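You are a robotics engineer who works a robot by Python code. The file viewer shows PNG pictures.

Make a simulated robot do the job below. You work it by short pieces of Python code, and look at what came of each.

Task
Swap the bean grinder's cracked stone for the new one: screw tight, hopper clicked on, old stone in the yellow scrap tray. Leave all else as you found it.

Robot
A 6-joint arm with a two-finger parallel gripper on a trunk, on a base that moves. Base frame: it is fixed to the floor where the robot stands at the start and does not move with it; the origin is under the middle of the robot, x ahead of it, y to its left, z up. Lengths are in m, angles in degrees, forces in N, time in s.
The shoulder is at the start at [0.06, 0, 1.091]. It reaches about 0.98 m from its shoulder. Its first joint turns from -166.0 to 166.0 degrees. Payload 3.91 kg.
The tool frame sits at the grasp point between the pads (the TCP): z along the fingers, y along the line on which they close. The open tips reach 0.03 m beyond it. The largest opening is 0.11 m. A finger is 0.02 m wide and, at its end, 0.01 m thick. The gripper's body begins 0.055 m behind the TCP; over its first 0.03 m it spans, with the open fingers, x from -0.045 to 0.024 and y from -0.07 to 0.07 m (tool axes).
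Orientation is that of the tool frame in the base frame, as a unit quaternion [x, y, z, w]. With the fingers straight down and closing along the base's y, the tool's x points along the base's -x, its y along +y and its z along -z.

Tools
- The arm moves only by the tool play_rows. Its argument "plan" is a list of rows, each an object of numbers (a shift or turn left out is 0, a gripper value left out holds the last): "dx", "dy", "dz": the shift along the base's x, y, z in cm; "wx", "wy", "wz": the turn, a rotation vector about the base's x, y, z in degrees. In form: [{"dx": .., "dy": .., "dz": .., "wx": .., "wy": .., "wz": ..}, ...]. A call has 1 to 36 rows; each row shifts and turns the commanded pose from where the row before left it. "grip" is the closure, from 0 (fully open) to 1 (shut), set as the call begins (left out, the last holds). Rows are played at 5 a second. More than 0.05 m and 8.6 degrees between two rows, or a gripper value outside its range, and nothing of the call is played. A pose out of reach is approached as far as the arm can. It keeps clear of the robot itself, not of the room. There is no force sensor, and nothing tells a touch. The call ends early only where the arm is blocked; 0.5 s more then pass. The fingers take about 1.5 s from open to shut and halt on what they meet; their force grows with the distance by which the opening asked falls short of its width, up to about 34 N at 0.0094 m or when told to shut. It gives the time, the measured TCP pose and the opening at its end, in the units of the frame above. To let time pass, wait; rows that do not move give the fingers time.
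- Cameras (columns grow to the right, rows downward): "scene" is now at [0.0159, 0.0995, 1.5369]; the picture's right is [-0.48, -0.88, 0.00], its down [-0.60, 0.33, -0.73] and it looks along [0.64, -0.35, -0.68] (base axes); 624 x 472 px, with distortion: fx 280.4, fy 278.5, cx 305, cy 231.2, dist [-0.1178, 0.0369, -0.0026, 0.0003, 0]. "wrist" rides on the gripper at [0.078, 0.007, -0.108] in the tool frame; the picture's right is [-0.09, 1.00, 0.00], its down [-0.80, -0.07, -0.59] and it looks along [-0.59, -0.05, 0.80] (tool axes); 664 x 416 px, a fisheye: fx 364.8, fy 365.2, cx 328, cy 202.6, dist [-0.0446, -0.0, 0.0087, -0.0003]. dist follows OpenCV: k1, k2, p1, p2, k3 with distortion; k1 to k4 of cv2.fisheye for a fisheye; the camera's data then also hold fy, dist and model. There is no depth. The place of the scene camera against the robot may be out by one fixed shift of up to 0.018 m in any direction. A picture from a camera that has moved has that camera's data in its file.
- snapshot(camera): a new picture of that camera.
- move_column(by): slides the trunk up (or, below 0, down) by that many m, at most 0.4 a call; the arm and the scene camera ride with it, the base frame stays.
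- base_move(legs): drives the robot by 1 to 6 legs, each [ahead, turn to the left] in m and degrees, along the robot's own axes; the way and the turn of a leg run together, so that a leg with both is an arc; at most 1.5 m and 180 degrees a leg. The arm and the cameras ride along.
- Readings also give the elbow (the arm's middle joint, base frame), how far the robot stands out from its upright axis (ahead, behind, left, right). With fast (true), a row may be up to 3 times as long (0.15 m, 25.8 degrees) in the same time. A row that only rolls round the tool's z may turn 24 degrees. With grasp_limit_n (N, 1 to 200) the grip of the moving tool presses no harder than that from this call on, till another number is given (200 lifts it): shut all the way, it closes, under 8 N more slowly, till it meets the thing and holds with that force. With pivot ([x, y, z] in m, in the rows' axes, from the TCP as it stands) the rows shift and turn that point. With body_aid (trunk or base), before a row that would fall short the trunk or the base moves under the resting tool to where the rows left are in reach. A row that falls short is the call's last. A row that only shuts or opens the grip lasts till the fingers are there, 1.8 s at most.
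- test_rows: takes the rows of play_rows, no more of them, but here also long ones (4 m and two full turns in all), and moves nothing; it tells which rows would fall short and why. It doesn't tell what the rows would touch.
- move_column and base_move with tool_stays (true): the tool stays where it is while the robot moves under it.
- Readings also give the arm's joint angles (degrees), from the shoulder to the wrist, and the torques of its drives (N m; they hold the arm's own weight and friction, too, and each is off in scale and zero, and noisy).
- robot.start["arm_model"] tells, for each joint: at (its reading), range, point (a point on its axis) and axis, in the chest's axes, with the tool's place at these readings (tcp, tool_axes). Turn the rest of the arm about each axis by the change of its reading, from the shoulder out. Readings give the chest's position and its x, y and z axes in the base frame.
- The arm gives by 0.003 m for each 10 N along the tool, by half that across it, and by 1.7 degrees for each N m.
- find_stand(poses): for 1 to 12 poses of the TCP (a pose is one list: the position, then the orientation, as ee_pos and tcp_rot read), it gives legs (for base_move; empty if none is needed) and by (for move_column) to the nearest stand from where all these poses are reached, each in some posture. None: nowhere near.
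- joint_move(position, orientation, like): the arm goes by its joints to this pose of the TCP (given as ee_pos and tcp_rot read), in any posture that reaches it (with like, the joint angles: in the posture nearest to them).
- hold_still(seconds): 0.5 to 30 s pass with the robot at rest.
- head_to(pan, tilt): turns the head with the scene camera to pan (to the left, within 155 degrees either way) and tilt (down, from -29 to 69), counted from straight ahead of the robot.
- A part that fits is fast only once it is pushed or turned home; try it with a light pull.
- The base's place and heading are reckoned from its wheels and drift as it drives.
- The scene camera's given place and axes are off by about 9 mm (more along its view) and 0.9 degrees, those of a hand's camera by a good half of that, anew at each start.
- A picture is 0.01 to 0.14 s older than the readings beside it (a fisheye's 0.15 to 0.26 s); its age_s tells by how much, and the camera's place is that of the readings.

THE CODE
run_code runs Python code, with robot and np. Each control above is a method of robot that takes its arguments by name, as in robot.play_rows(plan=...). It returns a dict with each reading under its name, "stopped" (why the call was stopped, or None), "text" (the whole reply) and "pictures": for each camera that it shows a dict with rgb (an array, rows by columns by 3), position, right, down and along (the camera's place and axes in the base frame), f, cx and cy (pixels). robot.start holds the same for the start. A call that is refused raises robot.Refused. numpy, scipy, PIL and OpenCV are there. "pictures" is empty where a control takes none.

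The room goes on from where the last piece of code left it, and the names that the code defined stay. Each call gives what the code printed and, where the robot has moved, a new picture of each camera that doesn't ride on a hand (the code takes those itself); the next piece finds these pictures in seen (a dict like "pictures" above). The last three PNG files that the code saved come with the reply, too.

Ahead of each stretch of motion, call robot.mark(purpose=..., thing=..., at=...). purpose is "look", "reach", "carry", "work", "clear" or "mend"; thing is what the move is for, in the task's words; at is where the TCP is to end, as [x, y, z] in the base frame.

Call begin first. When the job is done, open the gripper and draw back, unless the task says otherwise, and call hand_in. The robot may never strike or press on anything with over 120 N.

Request:
begin()

```text
The code runs in /workdir/runs/start0.
clock: 0.0
ee_pos: [0.2981, -0.3683, 1.1526]
tcp_rot: [0.0, 1.0, 0.0, 0.0]
finger_gap: 0.1104
joint angles: [57.1, 7.4, 0.0, 108.2, 0.0, 64.4, -57.1]
joint torques: [-0.4, -14.52, 0.4, -7.74, -0.01, -0.12, 0.09]
elbow: [0.1095, -0.0764, 1.4825]
trunk travel left (down, up): [-0.516, 0.094]
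robot x, y, heading: [0.0019, -0.0021, 0.2]
stands out: [0.353, 0.26, 0.263, 0.439]
chest position: [0.0011, -0.0004, 1.091]
chest axes: [[1.0, 0.0, 0.0], [0.0, 1.0, 0.0], [0.0, 0.0, 1.0]]
head pan, tilt: [-28.6, 43.2]
at 0 s; pictures: scene
```

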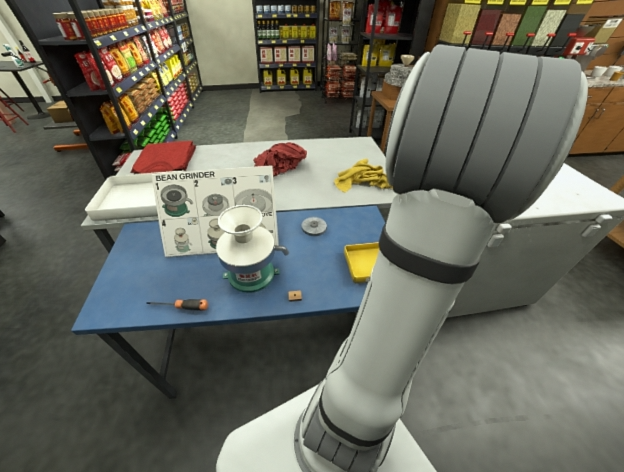

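```python
from PIL import Image
import cv2, json
print({k:v for k,v in robot.start.items() if k not in ('pictures',)})
s=robot.snapshot(camera='scene'); p=s['pictures']['scene']
print({k:v for k,v in p.items() if k!='rgb'})
im=Image.fromarray(p['rgb']); im.crop((130,150,400,330)).resize((1350,900),Image.BICUBIC).save('a.png')
w=robot.snapshot(camera='wrist'); pw=w['pictures']['wrist']
print({k:v for k,v in pw.items() if k!='rgb'})
Image.fromarray(pw['rgb']).resize((1328,832),Image.BICUBIC).save('b.png')
```

```text
{'stopped': None, 'text': 'clock: 0.0\nee_pos: [0.2981, -0.3683, 1.1526]\ntcp_rot: [0.0, 1.0, 0.0, 0.0]\nfinger_gap: 0.1104\njoint angles: [57.1, 7.4, 0.0, 108.2, 0.0, 64.4, -57.1]\njoint torques: [-0.4, -14.52, 0.4, -7.74, -0.01, -0.12, 0.09]\nelbow: [0.1095, -0.0764, 1.4825]\ntrunk travel left (down, up): [-0.516, 0.094]\nrobot x, y, heading: [0.0019, -0.0021, 0.2]\nstands out: [0.353, 0.26, 0.263, 0.439]\nchest position: [0.0011, -0.0004, 1.091]\nchest axes: [[1.0, 0.0, 0.0], [0.0, 1.0, 0.0], [0.0, 0.0, 1.0]]\nhead pan, tilt: [-28.6, 43.2]', 'clock': 0.0, 'ee_pos': [0.2981, -0.3683, 1.1526], 'tcp_rot': [0.0, 1.0, 0.0, 0.0], 'finger_gap': 0.1104, 'joint angles': [57.1, 7.4, 0.0, 108.2, 0.0, 64.4, -57.1], 'joint torques': [-0.4, -14.52, 0.4, -7.74, -0.01, -0.12, 0.09], 'elbow': [0.1095, -0.0764, 1.4825], 'trunk travel left (down, up)': [-0.516, 0.094], 'robot x, y, heading': [0.0019, -0.0021, 0.2], 'stands out': [0.353, 0.26, 0.263, 0.439], 'chest position': [0.0011, -0.0004, 1.091], 'chest axes': [[1.0, 0.0, 0.0], [0.0, 1.0, 0.0], [0.0, 0.0, 1.0]], 'head pan, tilt': [-28.6, 43.2], 'arm_model': {'at': [57.06, 7.42, 0.0, 108.19, -0.01, 64.39, -57.05], 'range': [[-164.0, 164.0], [-84.0, 118.0], [0.0, 0.0], [2.0, 147.0], [-164.0, 164.0], [-115.0, 115.0], [-172.0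, 172.0]], 'point': [[0.06, 0.0, -0.1598], [0.06, 0.0, 0.0002], [0.0684, -0.013, 0.1192], [0.1084, -0.0748, 0.3919], [0.1754, -0.1781, 0.3748], [0.2988, -0.3685, 0.2661], [0.2988, -0.3685, 0.1961]], 'axis': [[0.0, 0.0, -1.0], [0.8392, 0.5438, 0.0], [0.0, 0.0, 0.0], [0.8392, 0.5438, 0.0], [0.4904, -0.7568, -0.4322], [0.8392, 0.5439, -0.0001], [0.0, -0.0001, -1.0]], 'slides': [False, False, False, False, False, False, False], 'tcp': [0.2988, -0.3685, 0.0611], 'tool_axes': [[-1.0, 0.0, 0.0], [0.0, 1.0, -0.0001], [0.0, -0.0001, -1.0]]}}
{'position': array([0.0159, 0.0995, 1.5369]), 'right': array([-0.4791, -0.8778,  0.    ]), 'down': array([-0.6005,  0.3278, -0.7293]), 'along': array([ 0.6402, -0.3494, -0.6842]), 'f': 280.4, 'cx': 305.0, 'cy': 231.2, 'fy': 278.5, 'dist': array([-0.1178,  0.0369, -0.0026,  0.0003,  0.    ]), 'model': 'radial', 'age_s': 0.041}
{'position': array([ 0.2223, -0.3617,  1.2599]), 'right': array([8.770e-02, 9.961e-01, 5.000e-04]), 'down': array([ 0.8013, -0.0708,  0.594 ]), 'along': array([ 0.5917, -0.0516, -0.8044]), 'f': 364.8, 'cx': 328.0, 'cy': 202.6, 'fy': 365.2, 'dist': array([-0.0446, -0.    ,  0.0087, -0.0003]), 'model': 'fisheye', 'age_s': 0.183}
at 0 s; pictures: a.png, b.png
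```

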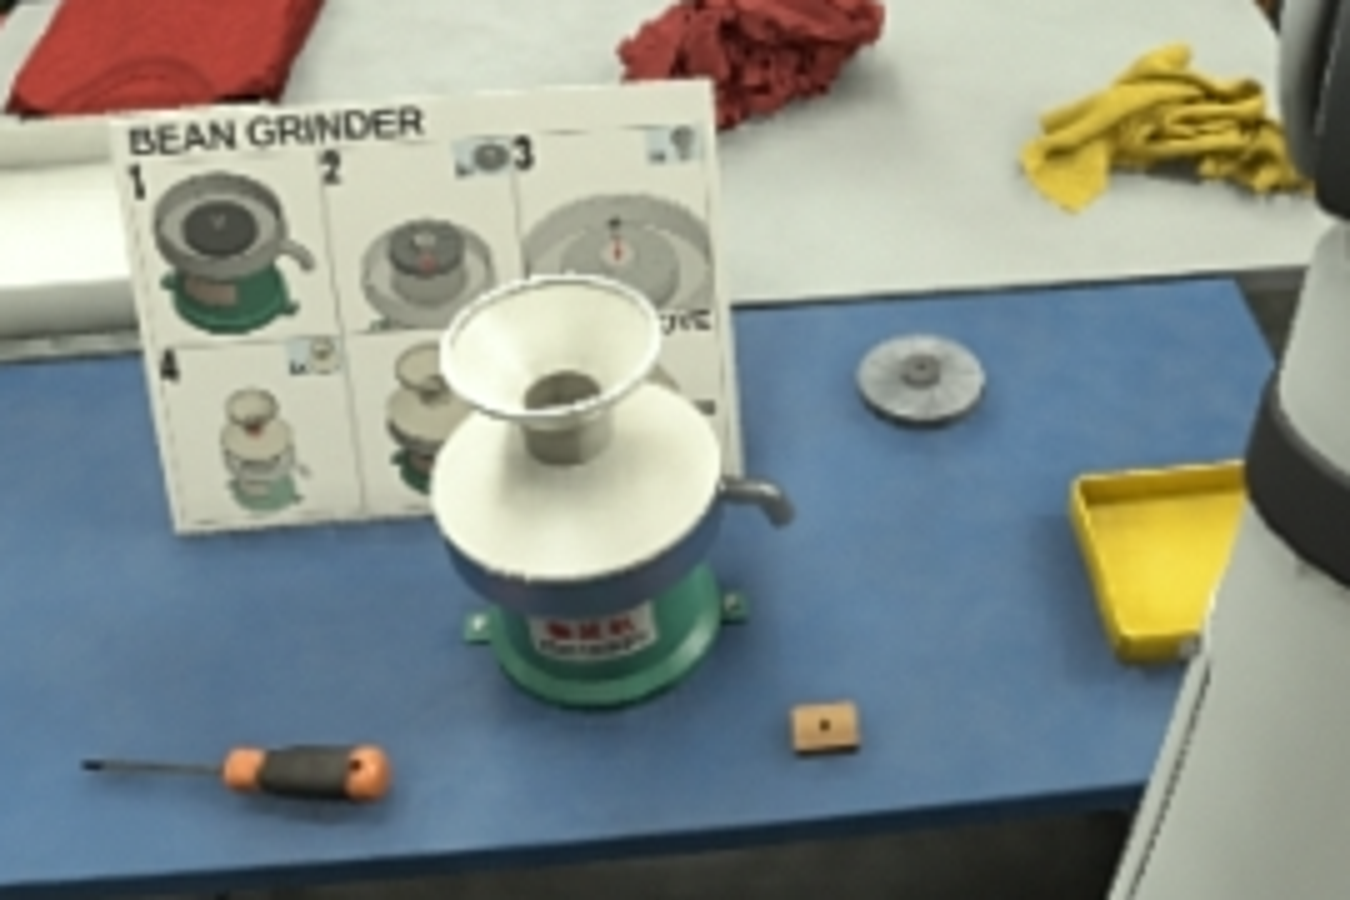

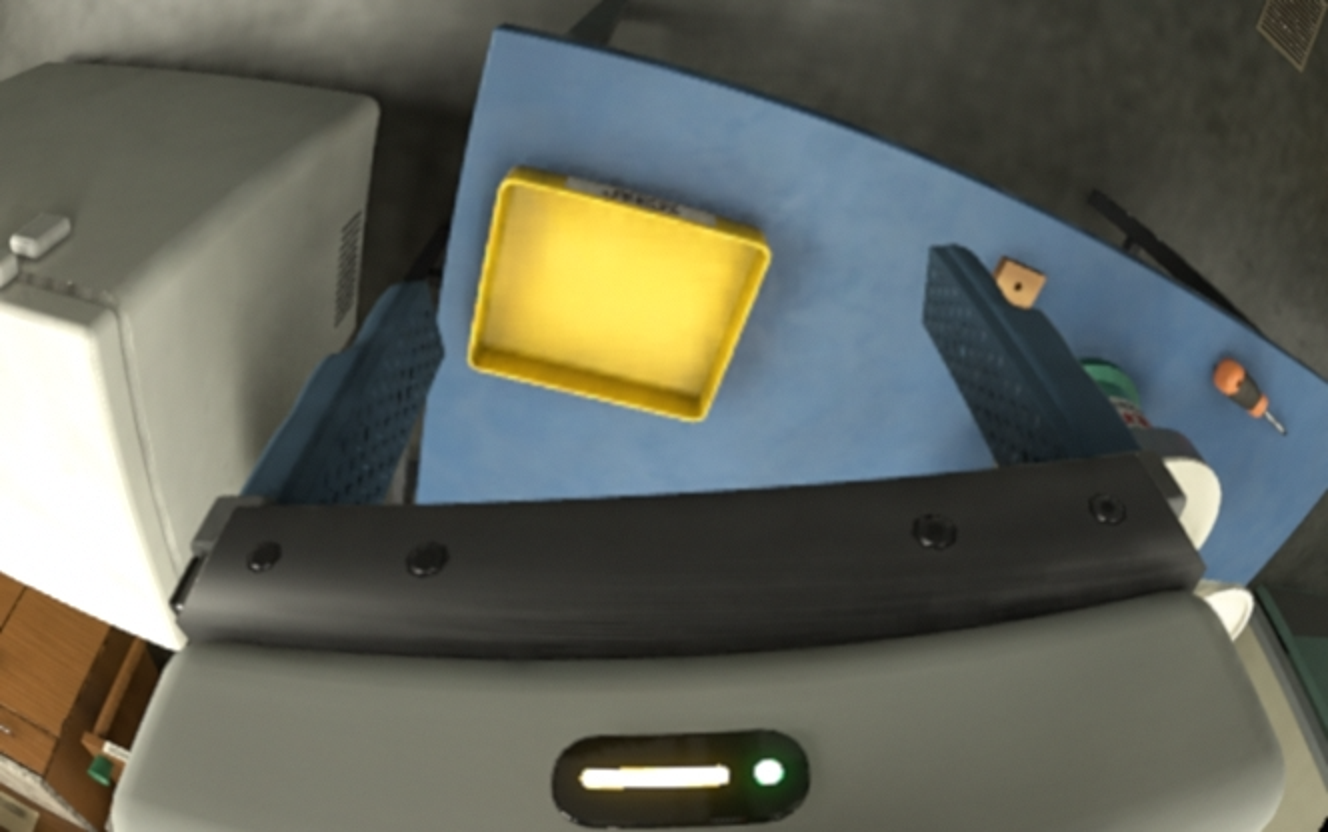

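```python
from scipy.spatial.transform import Rotation as Rot
def K(p): return np.array([[p['f'],0,p['cx']],[0,p['fy'],p['cy']],[0,0,1.]])
def Rm(p): return np.array([p['right'],p['down'],p['along']]).T
def ray(p,u,v):
    pt=np.array([[[u,v]]],float)
    if p['model']=='fisheye': n=cv2.fisheye.undistortPoints(pt,K(p),np.array(p['dist'],float))[0,0]
    else: n=cv2.undistortPointsIter(pt,K(p),np.array(p['dist'],float),None,None,(3,100,1e-9))[0,0]
    d=Rm(p)@np.array([n[0],n[1],1.]); return np.array(p['position'],float),d/np.linalg.norm(d)
def proj(p,X):
    X=np.atleast_2d(np.array(X,float)); c=(X-p['position'])@Rm(p)
    if p['model']=='fisheye': uv=cv2.fisheye.projectPoints(c[None],np.zeros(3),np.zeros(3),K(p),np.array(p['dist'],float))[0][0]
    else: uv=cv2.projectPoints(c,np.zeros(3),np.zeros(3),K(p),np.array(p['dist'],float))[0][:,0]
    return uv
def onz(p,u,v,z):
    o,d=ray(p,u,v); return o+d*(z-o[2])/d[2]
def tri(obs):
    A=np.zeros((3,3));b=np.zeros(3);rs=[ray(*o) for o in obs]
    for o,d in rs:
        M=np.eye(3)-np.outer(d,d);A+=M;b+=M@o
    X=np.linalg.solve(A,b)
    return X,[np.linalg.norm(np.cross(X-o,d)) for o,d in rs]
def crop(p,box,sc,name,grid=False):
    im=Image.fromarray(p['rgb']).crop(box); im=im.resize((im.width*sc,im.height*sc),Image.BICUBIC); im.save(name)
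np.set_printoptions(precision=4,suppress=True)
S0=p;W0=pw
def c2s(x,y,x0=130,y0=150,sc=5): return (x0+(x+.5)/sc-.5,y0+(y+.5)/sc-.5)
def c2w(x,y): return ((x+.5)/2-.5,(y+.5)/2-.5)
for n,a,b in [('block',(825,725),(1018,286)),('traycorner',(1076,482),(703,420)),('traycorner2',(1122,640),(769,248)),('sd butt',(372,772),(1228,374)),('sd tip',(84,765),(1285,433))]:
    print(n,tri([(S0,*c2s(*a)),(W0,*c2w(*b))]))
```

```text
block (array([ 0.4647, -0.1076,  0.8066]), [np.float64(0.0022542026438992883), np.float64(0.0022542026438992927)])
traycorner (array([ 0.5573, -0.3557,  0.8194]), [np.float64(0.004488949131901594), np.float64(0.004488949131901775)])
traycorner2 (array([ 0.4256, -0.3036,  0.8125]), [np.float64(0.0010711815009886091), np.float64(0.0010711815009886861)])
sd butt (array([0.5501, 0.1505, 0.8243]), [np.float64(0.002496190938584213), np.float64(0.0024961909385843926)])
sd tip (array([0.6463, 0.3126, 0.814 ]), [np.float64(0.0036732043990927617), np.float64(0.0036732043990927404)])
at 0 s; pictures: none, as the robot has not moved
```

```python
for n,a,z in [('stone',(921,381),.81),('footL',(478,627),.80),('footR',(735,605),.80),('cardBL',(176,532),.795),('cardBR',(745,500),.795),('table FL',(0,885),.795),('table FR',(1140,787),.795),('table BR',(1235,280),.795),('lidL',(432,497),.95),('lidR',(722,458),.95),('lidF',(575,580),.95),('hopL',(440,357),1.03),('hopR',(662,330),1.03),('hopF',(550,421),1.03),('hopB',(550,275),1.03)]:
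    print(n,onz(S0,*c2s(*a),z))
for z in (.9,.93,.96,1.0,1.03,1.06):
    print(z,onz(S0,*c2s(577,477),z),onz(S0,*c2s(551,347),z))
print(onz(S0,72,332,.795), onz(S0,122,224,.795))
```

```text
stone [ 0.7067 -0.3163  0.81  ]
footL [0.6441 0.0592 0.8   ]
footR [ 0.5804 -0.1002  0.8   ]
cardBL [0.8367 0.2314 0.795 ]
cardBR [ 0.6698 -0.1485  0.795 ]
table FL [0.5928 0.3752 0.795 ]
table FR [ 0.3368 -0.2571  0.795 ]
table BR [ 0.7044 -0.629   0.795 ]
lidL [0.6217 0.0627 0.95  ]
lidR [ 0.5707 -0.0991  0.95  ]
lidF [0.5227 0.0102 0.95  ]
hopL [0.6431 0.0342 1.03  ]
hopR [ 0.605  -0.0839  1.03  ]
hopF [ 0.5637 -0.0033  1.03  ]
hopB [ 0.6848 -0.0447  1.03  ]
0.9 [ 0.6463 -0.0278  0.9   ] [ 0.7764 -0.0551  0.9   ]
0.93 [ 0.6166 -0.0218  0.93  ] [ 0.7406 -0.0479  0.93  ]
0.96 [ 0.5869 -0.0158  0.96  ] [ 0.7048 -0.0406  0.96  ]
1.0 [ 0.5474 -0.0078  1.    ] [ 0.657  -0.0309  1.    ]
1.03 [ 0.5177 -0.0018  1.03  ] [ 0.6212 -0.0236  1.03  ]
1.06 [0.488  0.0042 1.06  ] [ 0.5854 -0.0163  1.06  ]
[0.6525 0.5384 0.795 ] [1.1132 0.3713 0.795 ]
at 0 s; pictures: none, as the robot has not moved
```

```python
def snap(cam,n=1):
    ps=[robot.snapshot(camera=cam)['pictures'][cam] for i in range(n)]
    p=dict(ps[-1]); p['rgb']=np.clip(np.mean([q['rgb'].astype(float) for q in ps],0)+.5,0,255).astype(np.uint8); return p
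def crop(p,box,sc,name,sharp=0):
    im=Image.fromarray(p['rgb']).crop(box); im=im.resize((im.width*sc,im.height*sc),Image.LANCZOS)
    if sharp:
        a=np.array(im).astype(float); a=a+sharp*(a-cv2.GaussianBlur(a,(0,0),sc*1.0)); im=Image.fromarray(np.clip(a,0,255).astype(np.uint8))
    im.save(name)
S0=snap('scene',8)
crop(S0,(145,160,295,300),8,'a.png',1.0)
crop(S0,(135,280,315,320),8,'b.png',1.0)
crop(S0,(290,205,340,245),16,'c.png',1.0)
```

```text
at 0 s; pictures: a.png, b.png, c.png
```

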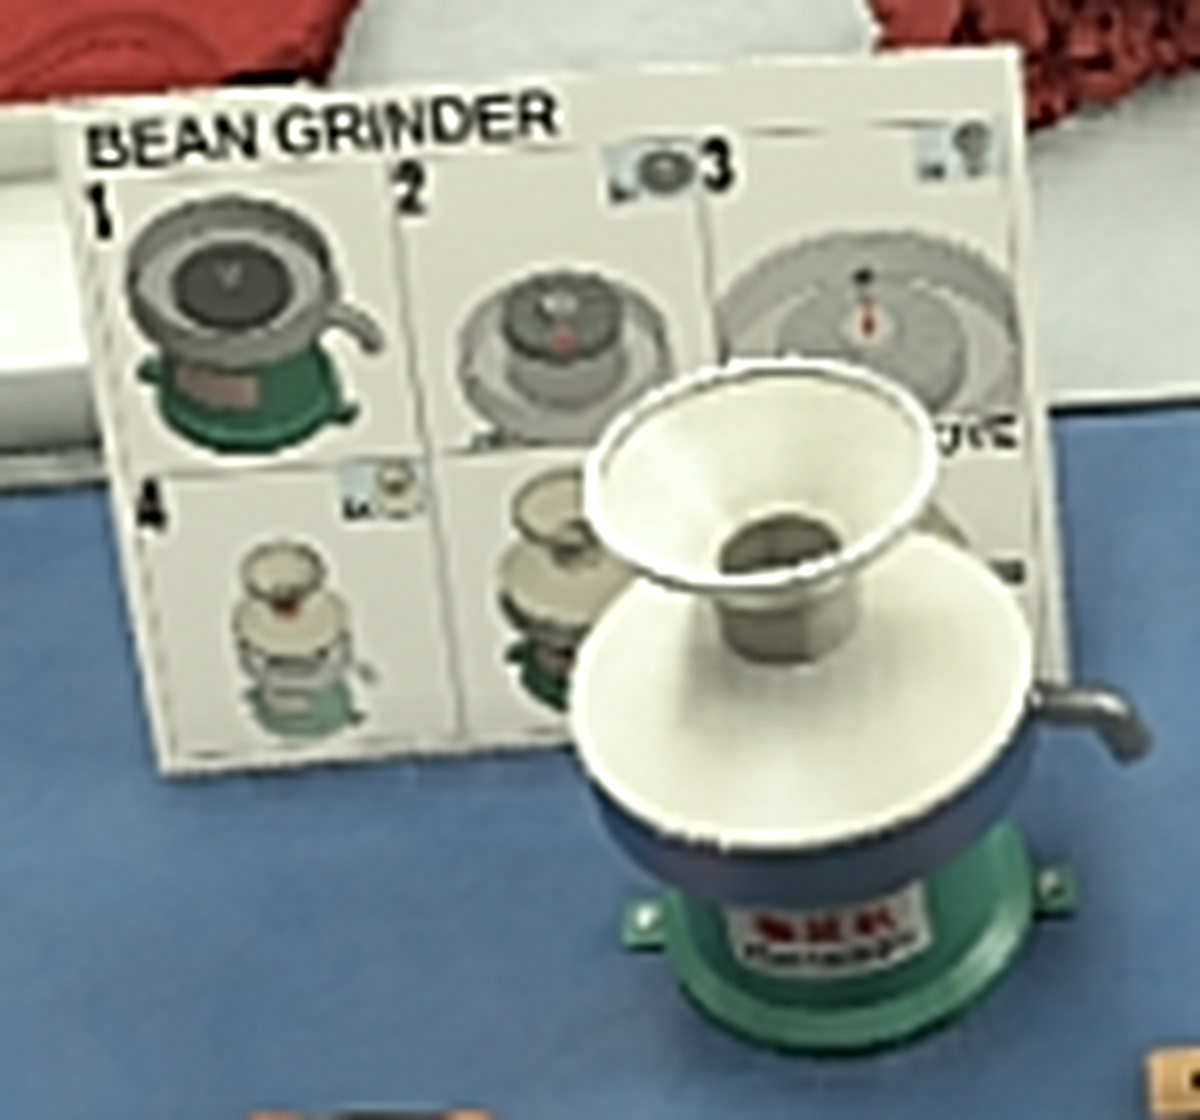

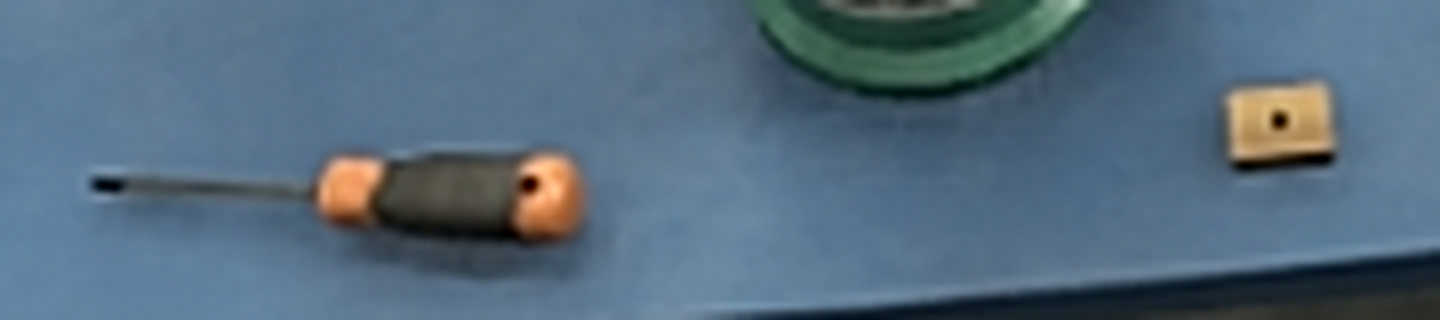

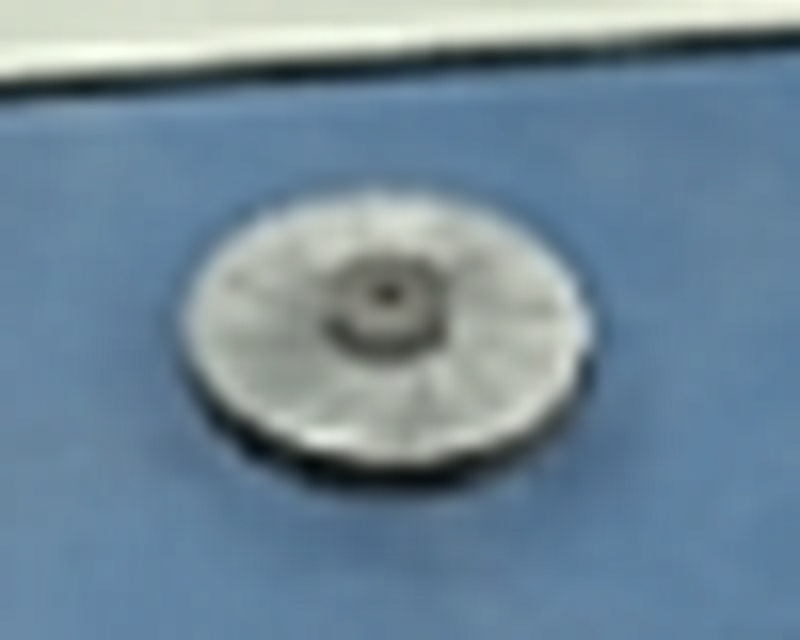

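```python
from scipy.optimize import least_squares
AM=robot.start['arm_model']; JI=[0,1,3,4,5,6]
RNG=np.array(AM['range'])[JI]
chest=np.array(robot.start['chest position'])
def fk(q,chest_=None,pts=False):
    ch=chest if chest_ is None else chest_
    R=np.eye(3);t=np.zeros(3);P=[]
    for k,i in enumerate(JI):
        a=np.array(AM['axis'][i]);a=a/np.linalg.norm(a);pt=np.array(AM['point'][i])
        P.append(R@pt+t+ch)
        r=Rot.from_rotvec(a*np.radians(q[k]-AM['at'][i])).as_matrix()
        t=R@(pt-r@pt)+t;R=R@r
    X=R@np.array(AM['tcp'])+t+ch; RR=R@np.array(AM['tool_axes']).T
    return (X,RR,P) if pts else (X,RR)
def ik(X,R,q0,bounded=False):
    def f(q):
        x,r=fk(q);return np.r_[(x-X)*10,Rot.from_matrix(r@R.T).as_rotvec()]
    s=least_squares(f,q0,x_scale=50.)
    return s.x,np.linalg.norm(s.fun)
def ikall(X,R):
    out=[]
    az=-np.degrees(np.arctan2(X[1],X[0]-.06))
    for j5,j6 in [(0,60),(90,60),(-90,60),(0,-60),(90,-60),(-90,-60)]:
        for j7 in (-90,90):
            q,e=ik(X,R,[az,20,100,j5,j6,j7]); q=(q+180)%360-180
            if e<1e-3 and q[2]>0 and abs(q[0])<120 and not any(np.abs(q-o).max()<1 for o in out): out.append(q)
    return [(np.round(q,1),bool(np.all((q>=RNG[:,0])&(q<=RNG[:,1])))) for q in out]
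def Raz(az,tilt,camup=True):
    # tool z at azimuth az, tilt below horizontal; camera(+x) on top
    a,t=np.radians([az,tilt]); z=np.array([np.cos(a)*np.cos(t),np.sin(a)*np.cos(t),-np.sin(t)])
    x=np.array([np.cos(a)*np.sin(t),np.sin(a)*np.sin(t),np.cos(t)])*(1 if camup else -1)
    return np.array([x,np.cross(z,x),z]).T
def quat(R): return Rot.from_matrix(R).as_quat().tolist()
for az in (20,40,60,80):
    print(az,ikall(np.array([.612,-.02,.965]),Raz(az,20)))
print(ikall(np.array([.47,-.2,1.05]),Raz(45,10)))
print(ikall(np.array([.50,-.25,1.05]),Raz(55,10)))
```

```text
20 [(array([  13. ,   36.5,  131.9,  -36. ,  -60.5, -172.8]), False), (array([ 13. ,  36.5, 131.9, 144. ,  60.5,   7.2]), True)]
40 [(array([  19.6,   39.2,  123.5,  -66.5,  -62.1, -163.2]), True), (array([ 19.6,  39.2, 123.5, 113.5,  62.1,  16.8]), True)]
60 [(array([  22.3,   43.5,  111.9,  -91.7,  -68.7, -153.6]), True), (array([ 22.3,  43.5, 111.9,  88.3,  68.7,  26.4]), True)]
80 [(array([  22. ,   48.9,   98.3, -110.8,  -79.5, -147.4]), True), (array([22. , 48.9, 98.4, 69.2, 79.5, 32.6]), True)]
[(array([  52.1,   32.6,  123.2, -100.6,  -83.8, -155.8]), True), (array([ 52.1,  32.6, 123.2,  79.4,  83.8,  24.1]), True)]
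[(array([  52.1,   40.4,  105.7, -109.7,  -91. , -147.7]), True), (array([ 52.1,  40.4, 105.7,  70.3,  91. ,  32.3]), True)]
at 0 s; pictures: none, as the robot has not moved
```

```python
from scipy.spatial.transform import Slerp
ST={'r':robot.start}
CMD={'X':np.array(robot.start['ee_pos']),'R':Rot.from_quat(robot.start['tcp_rot']).as_matrix()}
def upd(r):
    global chest
    ST['r']=r; chest=np.array(r['chest position'])
def cur():
    r=ST['r']; return np.array(r['ee_pos']),Rot.from_quat(r['tcp_rot']).as_matrix()
def curq(): return np.array(ST['r']['joint angles'])[JI]
def show(r=None):
    r=r or ST['r']; X=np.array(r['ee_pos']);R=Rot.from_quat(r['tcp_rot']).as_matrix()
    print('t',r['clock'],'stop',r['stopped'],'X',X,'err mm',np.round((X-CMD['X'])*1000,1),'rot err',np.round(np.degrees(Rot.from_matrix(R@CMD['R'].T).as_rotvec()),2),'gap',r['finger_gap'],'\n  q',r['joint angles'],'tq',r['joint torques'],'chest z',r['chest position'][2])
def rows_of(poses,X0=None,R0=None):
    X0=CMD['X'] if X0 is None else X0; R0=CMD['R'] if R0 is None else R0; rows=[]
    for X,R in poses:
        d=(X-X0)*100; w=np.degrees(Rot.from_matrix(R@R0.T).as_rotvec())
        rows.append(dict(zip(('dx','dy','dz','wx','wy','wz'),[round(float(v),5) for v in np.r_[d,w]]))); X0,R0=X,R
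    return rows
def resample(dense,vmax=.04,wmax=8.0,ease=True):
    # dense: list of poses beginning at the commanded one
    s=[0]
    for (a,A),(b,B) in zip(dense[:-1],dense[1:]):
        s.append(s[-1]+max(np.linalg.norm(b-a)/vmax,np.degrees(Rot.from_matrix(B@A.T).magnitude())/wmax,1e-9))
    s=np.array(s);L=s[-1]
    if ease and L>2:
        n=int(np.ceil(L-2.0)); w=np.r_[.35,.65,np.ones(n),.65,.35]
    else:
        w=np.ones(max(1,int(np.ceil(L))))
    t=np.minimum(np.cumsum(w)/w.sum()*L,L)
    Xs=np.array([d[0] for d in dense]); sl=Slerp(s,Rot.from_matrix(np.array([d[1] for d in dense])))
    return [(np.array([np.interp(u,s,Xs[:,k]) for k in range(3)]),sl(u).as_matrix()) for u in t]
def line(A,B,n=30):
    sl=Slerp([0,1],Rot.from_matrix(np.array([A[1],B[1]])))
    return [(A[0]+(B[0]-A[0])*u,sl(u).as_matrix()) for u in np.linspace(0,1,n)]
def jline(A,B,qa,qb,n=40):
    qa=ik(*A,qa)[0]; qb=ik(*B,qb)[0]
    out=[fk(qa+(qb-qa)*u) for u in np.linspace(0,1,n)]
    out=[(x,Rot.from_matrix(r).as_matrix()) for x,r in out]; out[0]=A; out[-1]=B; return out
def C(): return (CMD['X'].copy(),CMD['R'].copy())
def checkq(poses,q0=None,verbose=False):
    q=curq() if q0 is None else np.array(q0,float); Q=[];em=0
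    for X,R in poses:
        q,e=ik(X,R,q);Q.append(q);em=max(em,e)
        if verbose: print(X,np.round(q))
    Q=np.array(Q); m=min((Q-RNG[:,0]).min(),(RNG[:,1]-Q).min())
    print('n',len(poses),'joint margin',round(m,1),'ik err',round(em,4),'max step',np.round(np.abs(np.diff(Q,axis=0)).max(0),1) if len(Q)>1 else 0,'end',np.round(Q[-1],1)); return Q
def play(poses,quiet=False,**kw):
    for i in range(0,len(poses),36):
        ch=poses[i:i+36]
        r=robot.play_rows(plan=rows_of(ch),**kw); upd(r)
        CMD['X'],CMD['R']=ch[-1][0].copy(),ch[-1][1].copy()
        if r['stopped']:
            print(r['text']); show(); return r
    if not quiet: show()
    return r
B=(np.array([.48,-.20,1.06]),Raz(45,10))
P=resample(jline(C(),B,curq(),[52,33,123,79,84,24]))
Q=checkq(P,verbose=True)
print(robot.test_rows(plan=rows_of(P))['text'])
```

```text
[ 0.3017 -0.3632  1.1476] [ 57.   8. 109.   2.  65. -56.]
[ 0.3084 -0.3537  1.1387] [ 57.   9. 109.   4.  65. -53.]
[ 0.3187 -0.3391  1.1263] [ 57.  10. 110.   9.  67. -48.]
[ 0.329  -0.3247  1.1154] [ 56.  11. 111.  13.  68. -44.]
[ 0.3392 -0.3105  1.106 ] [ 56.  12. 111.  17.  69. -39.]
[ 0.3494 -0.2967  1.0978] [ 56.  14. 112.  21.  70. -35.]
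[ 0.3595 -0.2835  1.091 ] [ 55.  15. 113.  26.  71. -30.]
[ 0.3696 -0.2711  1.0852] [ 55.  16. 113.  30.  72. -26.]
[ 0.3797 -0.2593  1.0805] [ 55.  18. 114.  34.  73. -22.]
[ 0.3896 -0.2485  1.0766] [ 54.  19. 115.  38.  74. -17.]
[ 0.3995 -0.2387  1.0736] [ 54.  20. 116.  42.  75. -13.]
[ 0.4093 -0.2298  1.0712] [ 54.  22. 116.  47.  76.  -9.]
[ 0.4189 -0.2221  1.0693] [ 53.  23. 117.  51.  77.  -4.]
[ 0.4284 -0.2155  1.0678] [ 53.  24. 118.  55.  78.   0.]
[ 0.4377 -0.21    1.0666] [ 53.  25. 118.  59.  79.   4.]
[ 0.4468 -0.2057  1.0655] [ 52.  27. 119.  63.  80.   9.]
[ 0.4556 -0.2025  1.0644] [ 52.  28. 120.  68.  81.  13.]
[ 0.4641 -0.2005  1.0632] [ 52.  29. 121.  72.  82.  17.]
[ 0.4723 -0.1997  1.0617] [ 51.  31. 121.  76.  83.  22.]
[ 0.4773 -0.1998  1.0606] [ 51.  31. 122.  79.  83.  25.]
[ 0.48 -0.2   1.06] [ 51.  32. 122.  80.  84.  26.]
n 21 joint margin 24.9 ik err 0.0 max step [0.3 1.3 0.7 4.3 1.  4.5] end [ 51.1  31.8 122.1  80.1  83.7  26.1]
every row is in reach
at 0 s; pictures: scene
```

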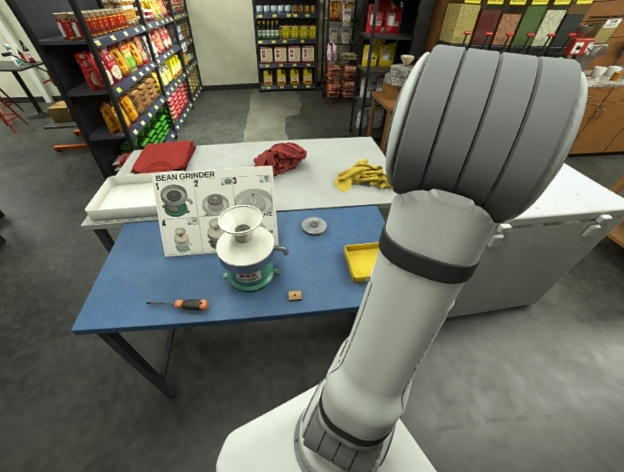

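```python
robot.mark(purpose='reach',thing='hopper',at=B[0].tolist())
r=play(P)
W1=snap('wrist',4); S1=snap('scene',4)
crop(W1,(0,0,664,416),2,'a.png')
crop(W1,(170,0,500,250),4,'b.png',.5)
```

```text
t 4.7 stop None X [ 0.482  -0.2002  1.0598] err mm [ 2.  -0.2 -0.2] rot err [ 0.15  0.07 -0.19] gap 0.1104 
  q [50.9, 32.0, 0.0, 121.8, 80.4, 83.6, 26.4] tq [-0.3, -20.07, 0.34, -4.02, 0.51, 0.89, 0.04] chest z 1.091
at 5 s; pictures: scene, a.png, b.png
```

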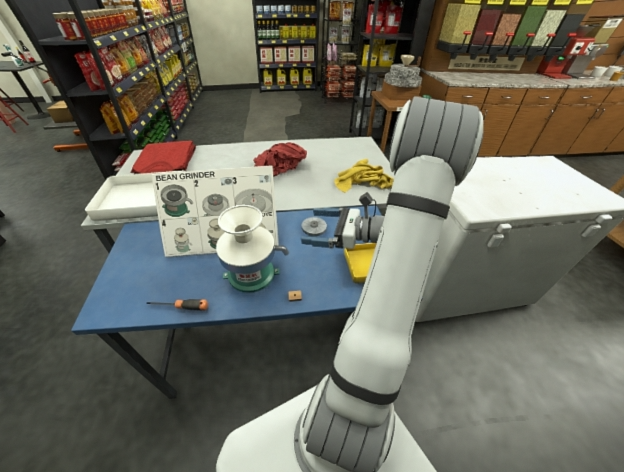

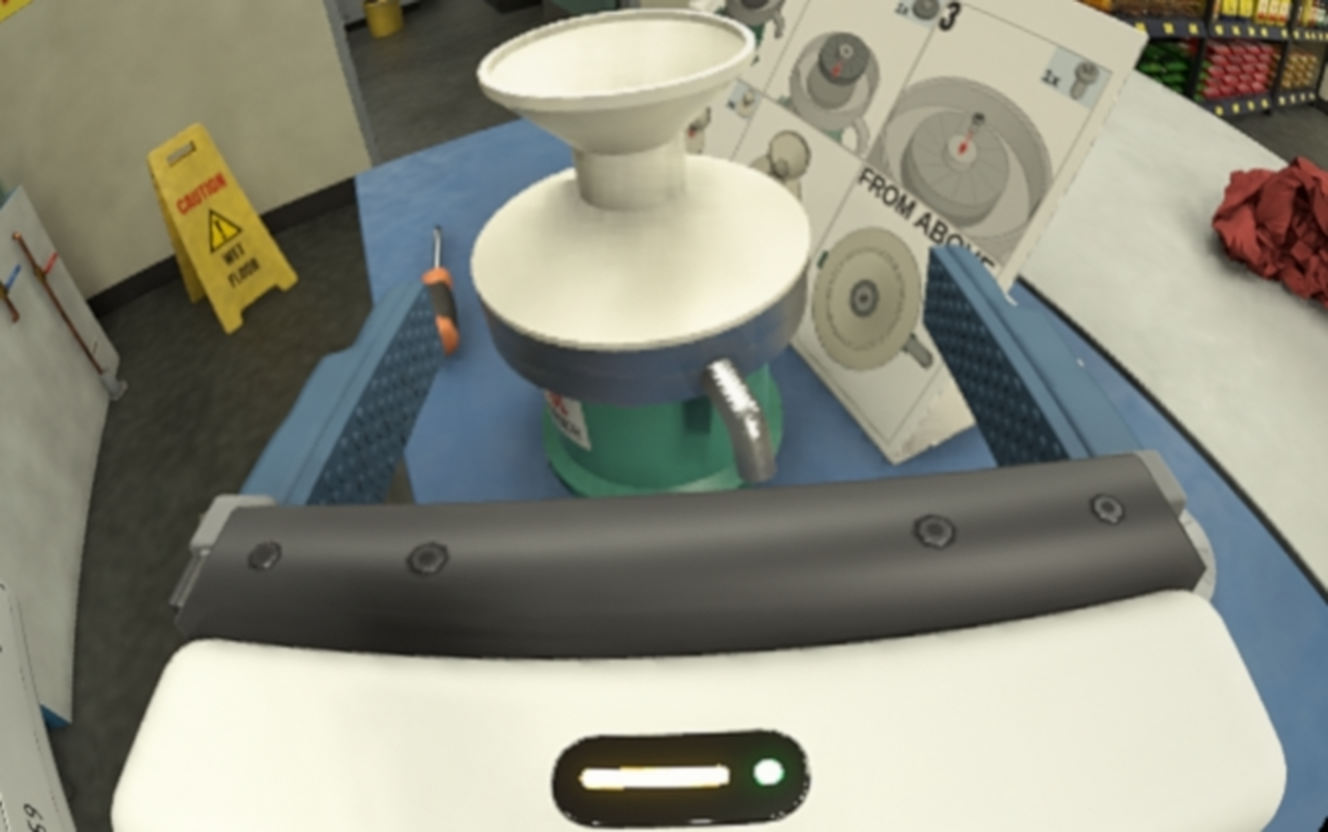

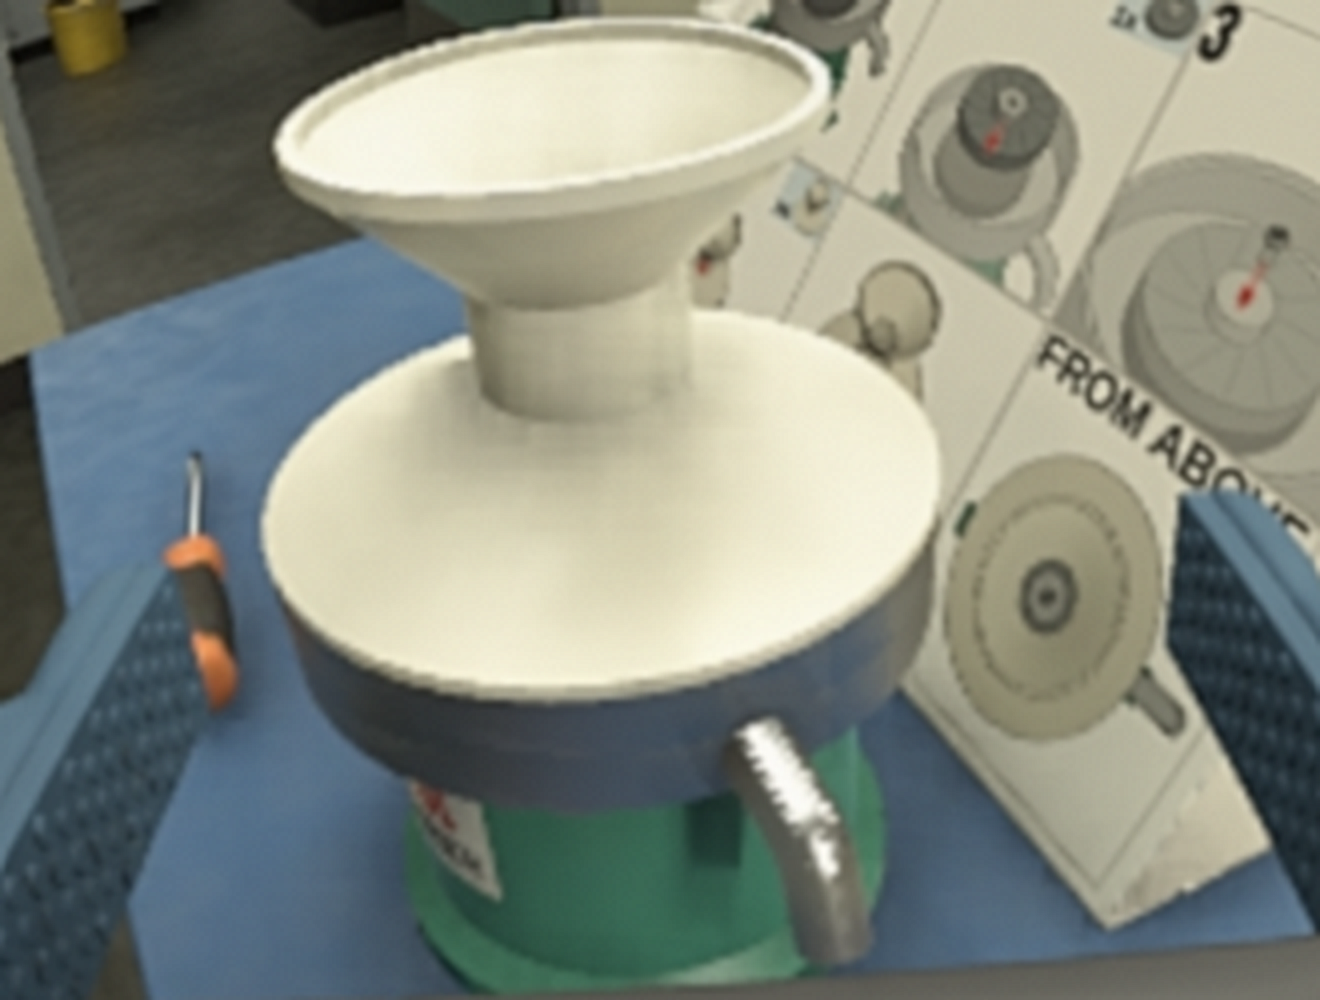

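```python
def cc(pts,x0,y0,sc): return [(x0+(x+.5)/sc-.5,y0+(y+.5)/sc-.5) for x,y in pts]
def fitcirc(obs,x0,fix={}):
    names=['x','y','z','r']; free=[i for i,n in enumerate(names) if n not in fix]
    def full(v):
        a=np.array(x0,float); a[free]=v
        for n,val in fix.items(): a[names.index(n)]=val
        return a
    def f(v):
        a=full(v); th=np.linspace(0,2*np.pi,720); Cc=np.c_[a[0]+a[3]*np.cos(th),a[1]+a[3]*np.sin(th),np.full(720,a[2])]; out=[]
        for p,pts in obs:
            uv=proj(p,Cc)
            for q in pts:
                i=min(np.argmin(np.linalg.norm(uv-q,axis=1)),718); t=uv[i+1]-uv[i]; t/=np.linalg.norm(t); d=np.array(q)-uv[i]; out.append(t[0]*d[1]-t[1]*d[0])
        return np.array(out)
    s=least_squares(f,np.array(x0,float)[free],x_scale=.01,diff_step=1e-4); return full(s.x),np.sqrt(np.mean(s.fun**2))
def draw(p,box,sc,name,circs=[],pts=[],lines=[],sharp=0):
    crop(p,box,sc,name,sharp); a=np.array(Image.open(name)).copy()
    tr=lambda uv:((uv-np.array(box[:2])+.5)*sc-.5)
    for c in circs:
        th=np.linspace(0,2*np.pi,90); uv=tr(proj(p,np.c_[c[0]+c[3]*np.cos(th),c[1]+c[3]*np.sin(th),np.full(90,c[2])]))
        for u in uv: cv2.circle(a,(int(round(u[0])),int(round(u[1]))),1,(255,0,0),-1)
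    for X in pts:
        u=tr(proj(p,X))[0]; cv2.drawMarker(a,(int(round(u[0])),int(round(u[1]))),(255,0,255),cv2.MARKER_CROSS,12,1)
    for A_,B_ in lines:
        uv=tr(proj(p,np.linspace(A_,B_,20))); cv2.polylines(a,[np.round(uv).astype(np.int32)],False,(0,255,0),1)
    Image.fromarray(a).save(name)
lidW=cc([(262,520),(290,440),(380,370),(460,338),(720,310),(830,340),(915,400),(940,470),(915,555),(820,635),(700,678),(570,692),(440,678),(330,620),(280,565)],170,0,4)
lidS=cc([(570,710),(590,645),(630,595),(930,535),(1000,580),(1033,660),(1010,740),(930,810),(830,842),(720,840),(630,805),(585,760)],145,160,8)
funW=cc([(275,148),(320,90),(430,48),(560,22),(680,16),(780,35),(830,80),(790,130),(690,165),(560,195),(420,205),(320,188)],170,0,4)
funS=cc([(585,490),(620,420),(700,372),(790,355),(880,378),(935,440),(920,510),(850,570),(750,592),(650,572),(600,535)],145,160,8)
lid=fitcirc([(W1,lidW),(S0,lidS)],[.61,-.02,.935,.087]);fun=fitcirc([(W1,funW),(S0,funS)],[.61,-.02,1.03,.06]);print(lid,fun)
print('W only',fitcirc([(W1,lidW)],lid[0],{'z':lid[0][2]}),fitcirc([(W1,funW)],fun[0],{'z':fun[0][2]}))
print('S only',fitcirc([(S0,lidS)],lid[0],{'z':lid[0][2]}),fitcirc([(S0,funS)],fun[0],{'z':fun[0][2]}))
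cx,cy=(lid[0][:2]+fun[0][:2])/2
print('neck bottom',fitcirc([(W1,cc([(482,390),(520,413),(580,422),(640,412),(688,380)],170,0,4))],[cx,cy,.95,.025],{'x':cx,'y':cy}))
print('neck top',fitcirc([(W1,cc([(468,290),(510,306),(560,309),(620,300),(670,280),(690,258)],170,0,4))],[cx,cy,.98,.025],{'x':cx,'y':cy}))
print('bowl bottom',fitcirc([(W1,cc([(305,680),(350,745),(420,785),(600,812),(700,795),(860,715),(920,630)],170,0,4))],[cx,cy,.9,.085],{'x':cx,'y':cy}))
print('base',fitcirc([(W1,cc([(405,860),(425,930),(480,980),(880,880),(884,820)],170,0,4)),(S0,cc([(665,945),(720,1010),(830,1045),(950,1010),(1030,920)],145,160,8))],[cx,cy,.8,.075]))
print('sd tip',tri([(W1,*cc([(196,455)],170,0,4)[0]),(S0,*cc([(92,184)],135,280,8)[0])]))
```

```text
(array([ 0.6363, -0.0239,  0.9457,  0.0907]), np.float64(3.536322524563938)) (array([ 0.6288, -0.0265,  1.0522,  0.0642]), np.float64(4.2237865450879495))
W only (array([ 0.6391, -0.0227,  0.9457,  0.0915]), np.float64(1.527561818970745)) (array([ 0.6348, -0.0256,  1.0522,  0.0643]), np.float64(0.8695951409657169))
S only (array([ 0.6067, -0.0211,  0.9457,  0.0851]), np.float64(0.27895203940542906)) (array([ 0.5984, -0.0199,  1.0522,  0.0596]), np.float64(0.38658325003625243))
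neck bottom (array([     0.6326,     -0.0252, -47836.205 ,  83087.3516]), np.float64(4.368415854356971))
neck top (array([     0.6326,     -0.0252, -53920.6259, 113100.9243]), np.float64(3.6081147799364253))
bowl bottom (array([ 0.6326, -0.0252,  0.909 ,  0.0876]), np.float64(0.6071026519226322))
base (array([ 0.6394, -0.0214,  0.7939,  0.0805]), np.float64(2.003658006425525))
sd tip (array([0.6694, 0.3205, 0.7978]), [np.float64(0.010128029312442794), np.float64(0.010128029312443013)])
at 5 s; pictures: none, as the robot has not moved
```

```python
X,R=cur()
tips=[X+R@np.array([sx*.01,sy*.0552,.03]) for sx in(1,-1) for sy in (1,-1)]+[X+R@np.array([sx*.01,sy*.0552,.0]) for sx in(1,-1) for sy in (1,-1)]
print(proj(W1,tips))
print('cam in tool',R.T@(W1['position']-X),R.T@Rm(W1))
draw(W1,(170,0,500,250),4,'a.png',circs=[[0.6391,-0.0227,0.9457,0.0915],[0.6348,-0.0256,1.0522,0.0643]],pts=tips)
crop(W0,(150,110,250,210),8,'b.png');crop(W0,(440,100,540,200),8,'c.png')
```

```text
[[451.5677 129.9621]
 [201.9309 149.4374]
 [448.0313 169.1159]
 [212.723  186.2382]
 [474.3014 165.3449]
 [180.0302 186.9972]
 [467.409  208.7385]
 [194.957  227.0914]]
cam in tool [ 0.0775  0.0077 -0.1083] [[-0.0874 -0.8013 -0.5918]
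 [ 0.9962 -0.0692 -0.0537]
 [ 0.0021 -0.5943  0.8043]]
at 5 s; pictures: a.png, b.png, c.png
```

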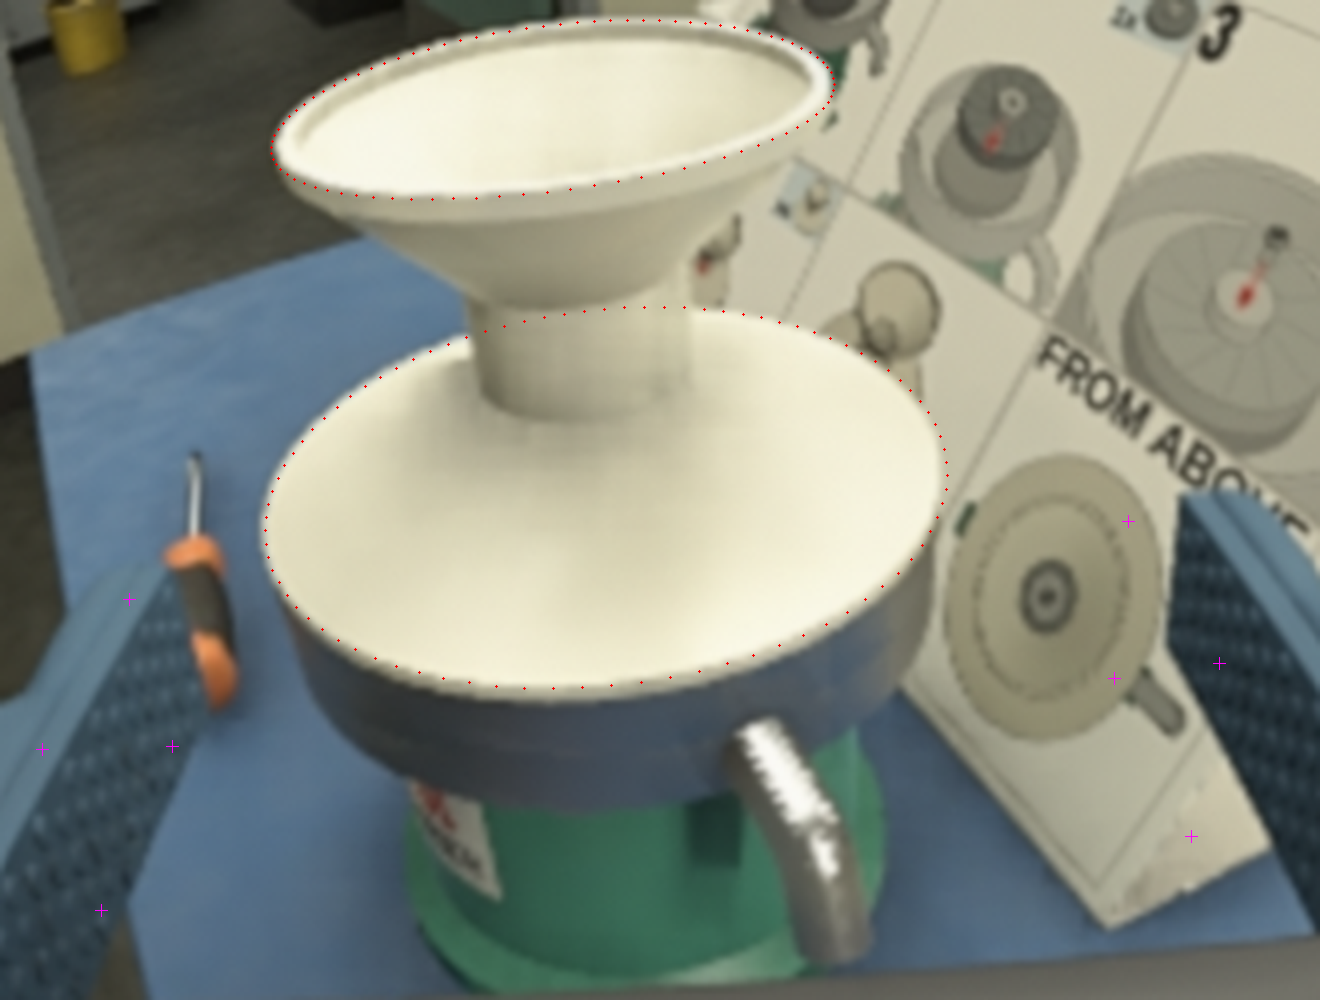

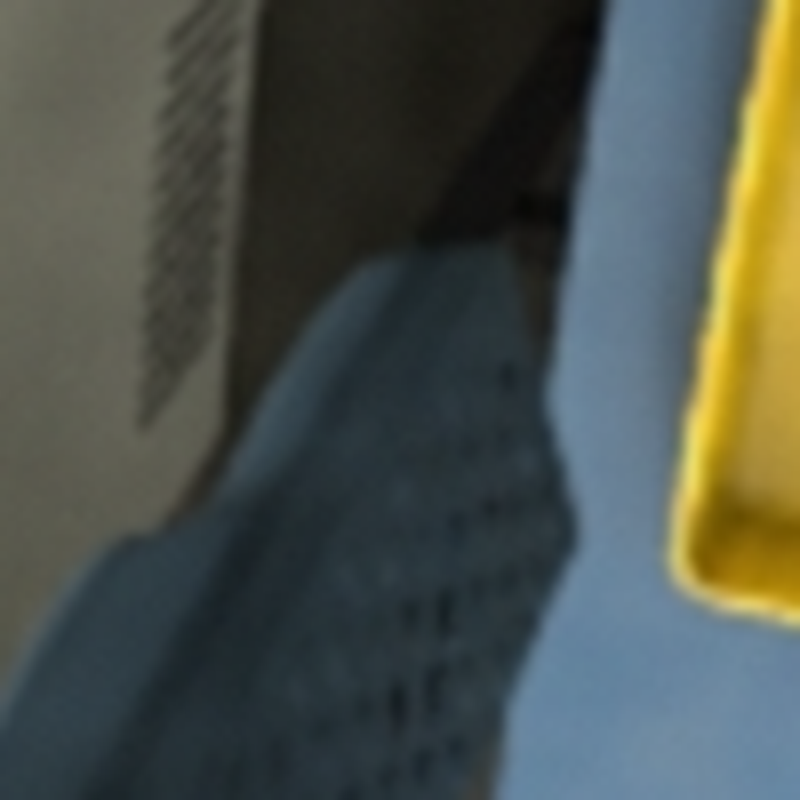

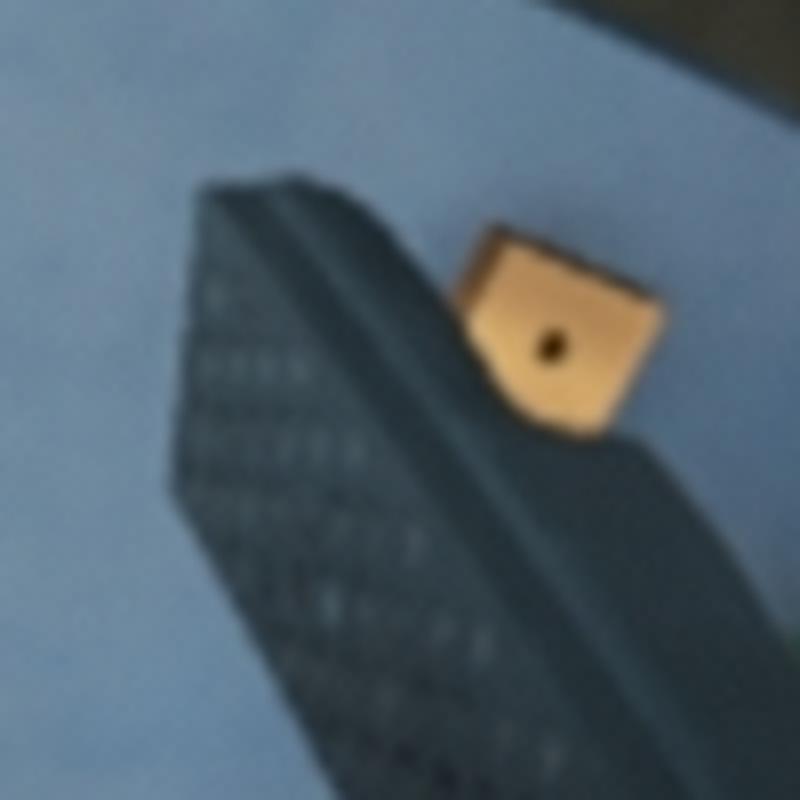

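```python
W1['X'],W1['Rt']=cur(); W0['X'],W0['Rt']=np.array(robot.start['ee_pos']),Rot.from_quat(robot.start['tcp_rot']).as_matrix()
X,R=cur()
tips=[X+R@np.array([sx*.01,sy*.0552,.03]) for sx in(1,-1) for sy in (1,-1)]
print(proj(S1,tips))
draw(S1,(285,185,395,295),10,'a.png',pts=tips)
crop(W0,(480,90,664,330),5,'b.png')
crop(W1,(400,0,664,250),4,'c.png')
```

```text
[[314.2987 203.8427]
 [302.6324 229.7327]
 [315.3274 209.6315]
 [303.9817 235.6973]]
at 5 s; pictures: a.png, b.png, c.png
```

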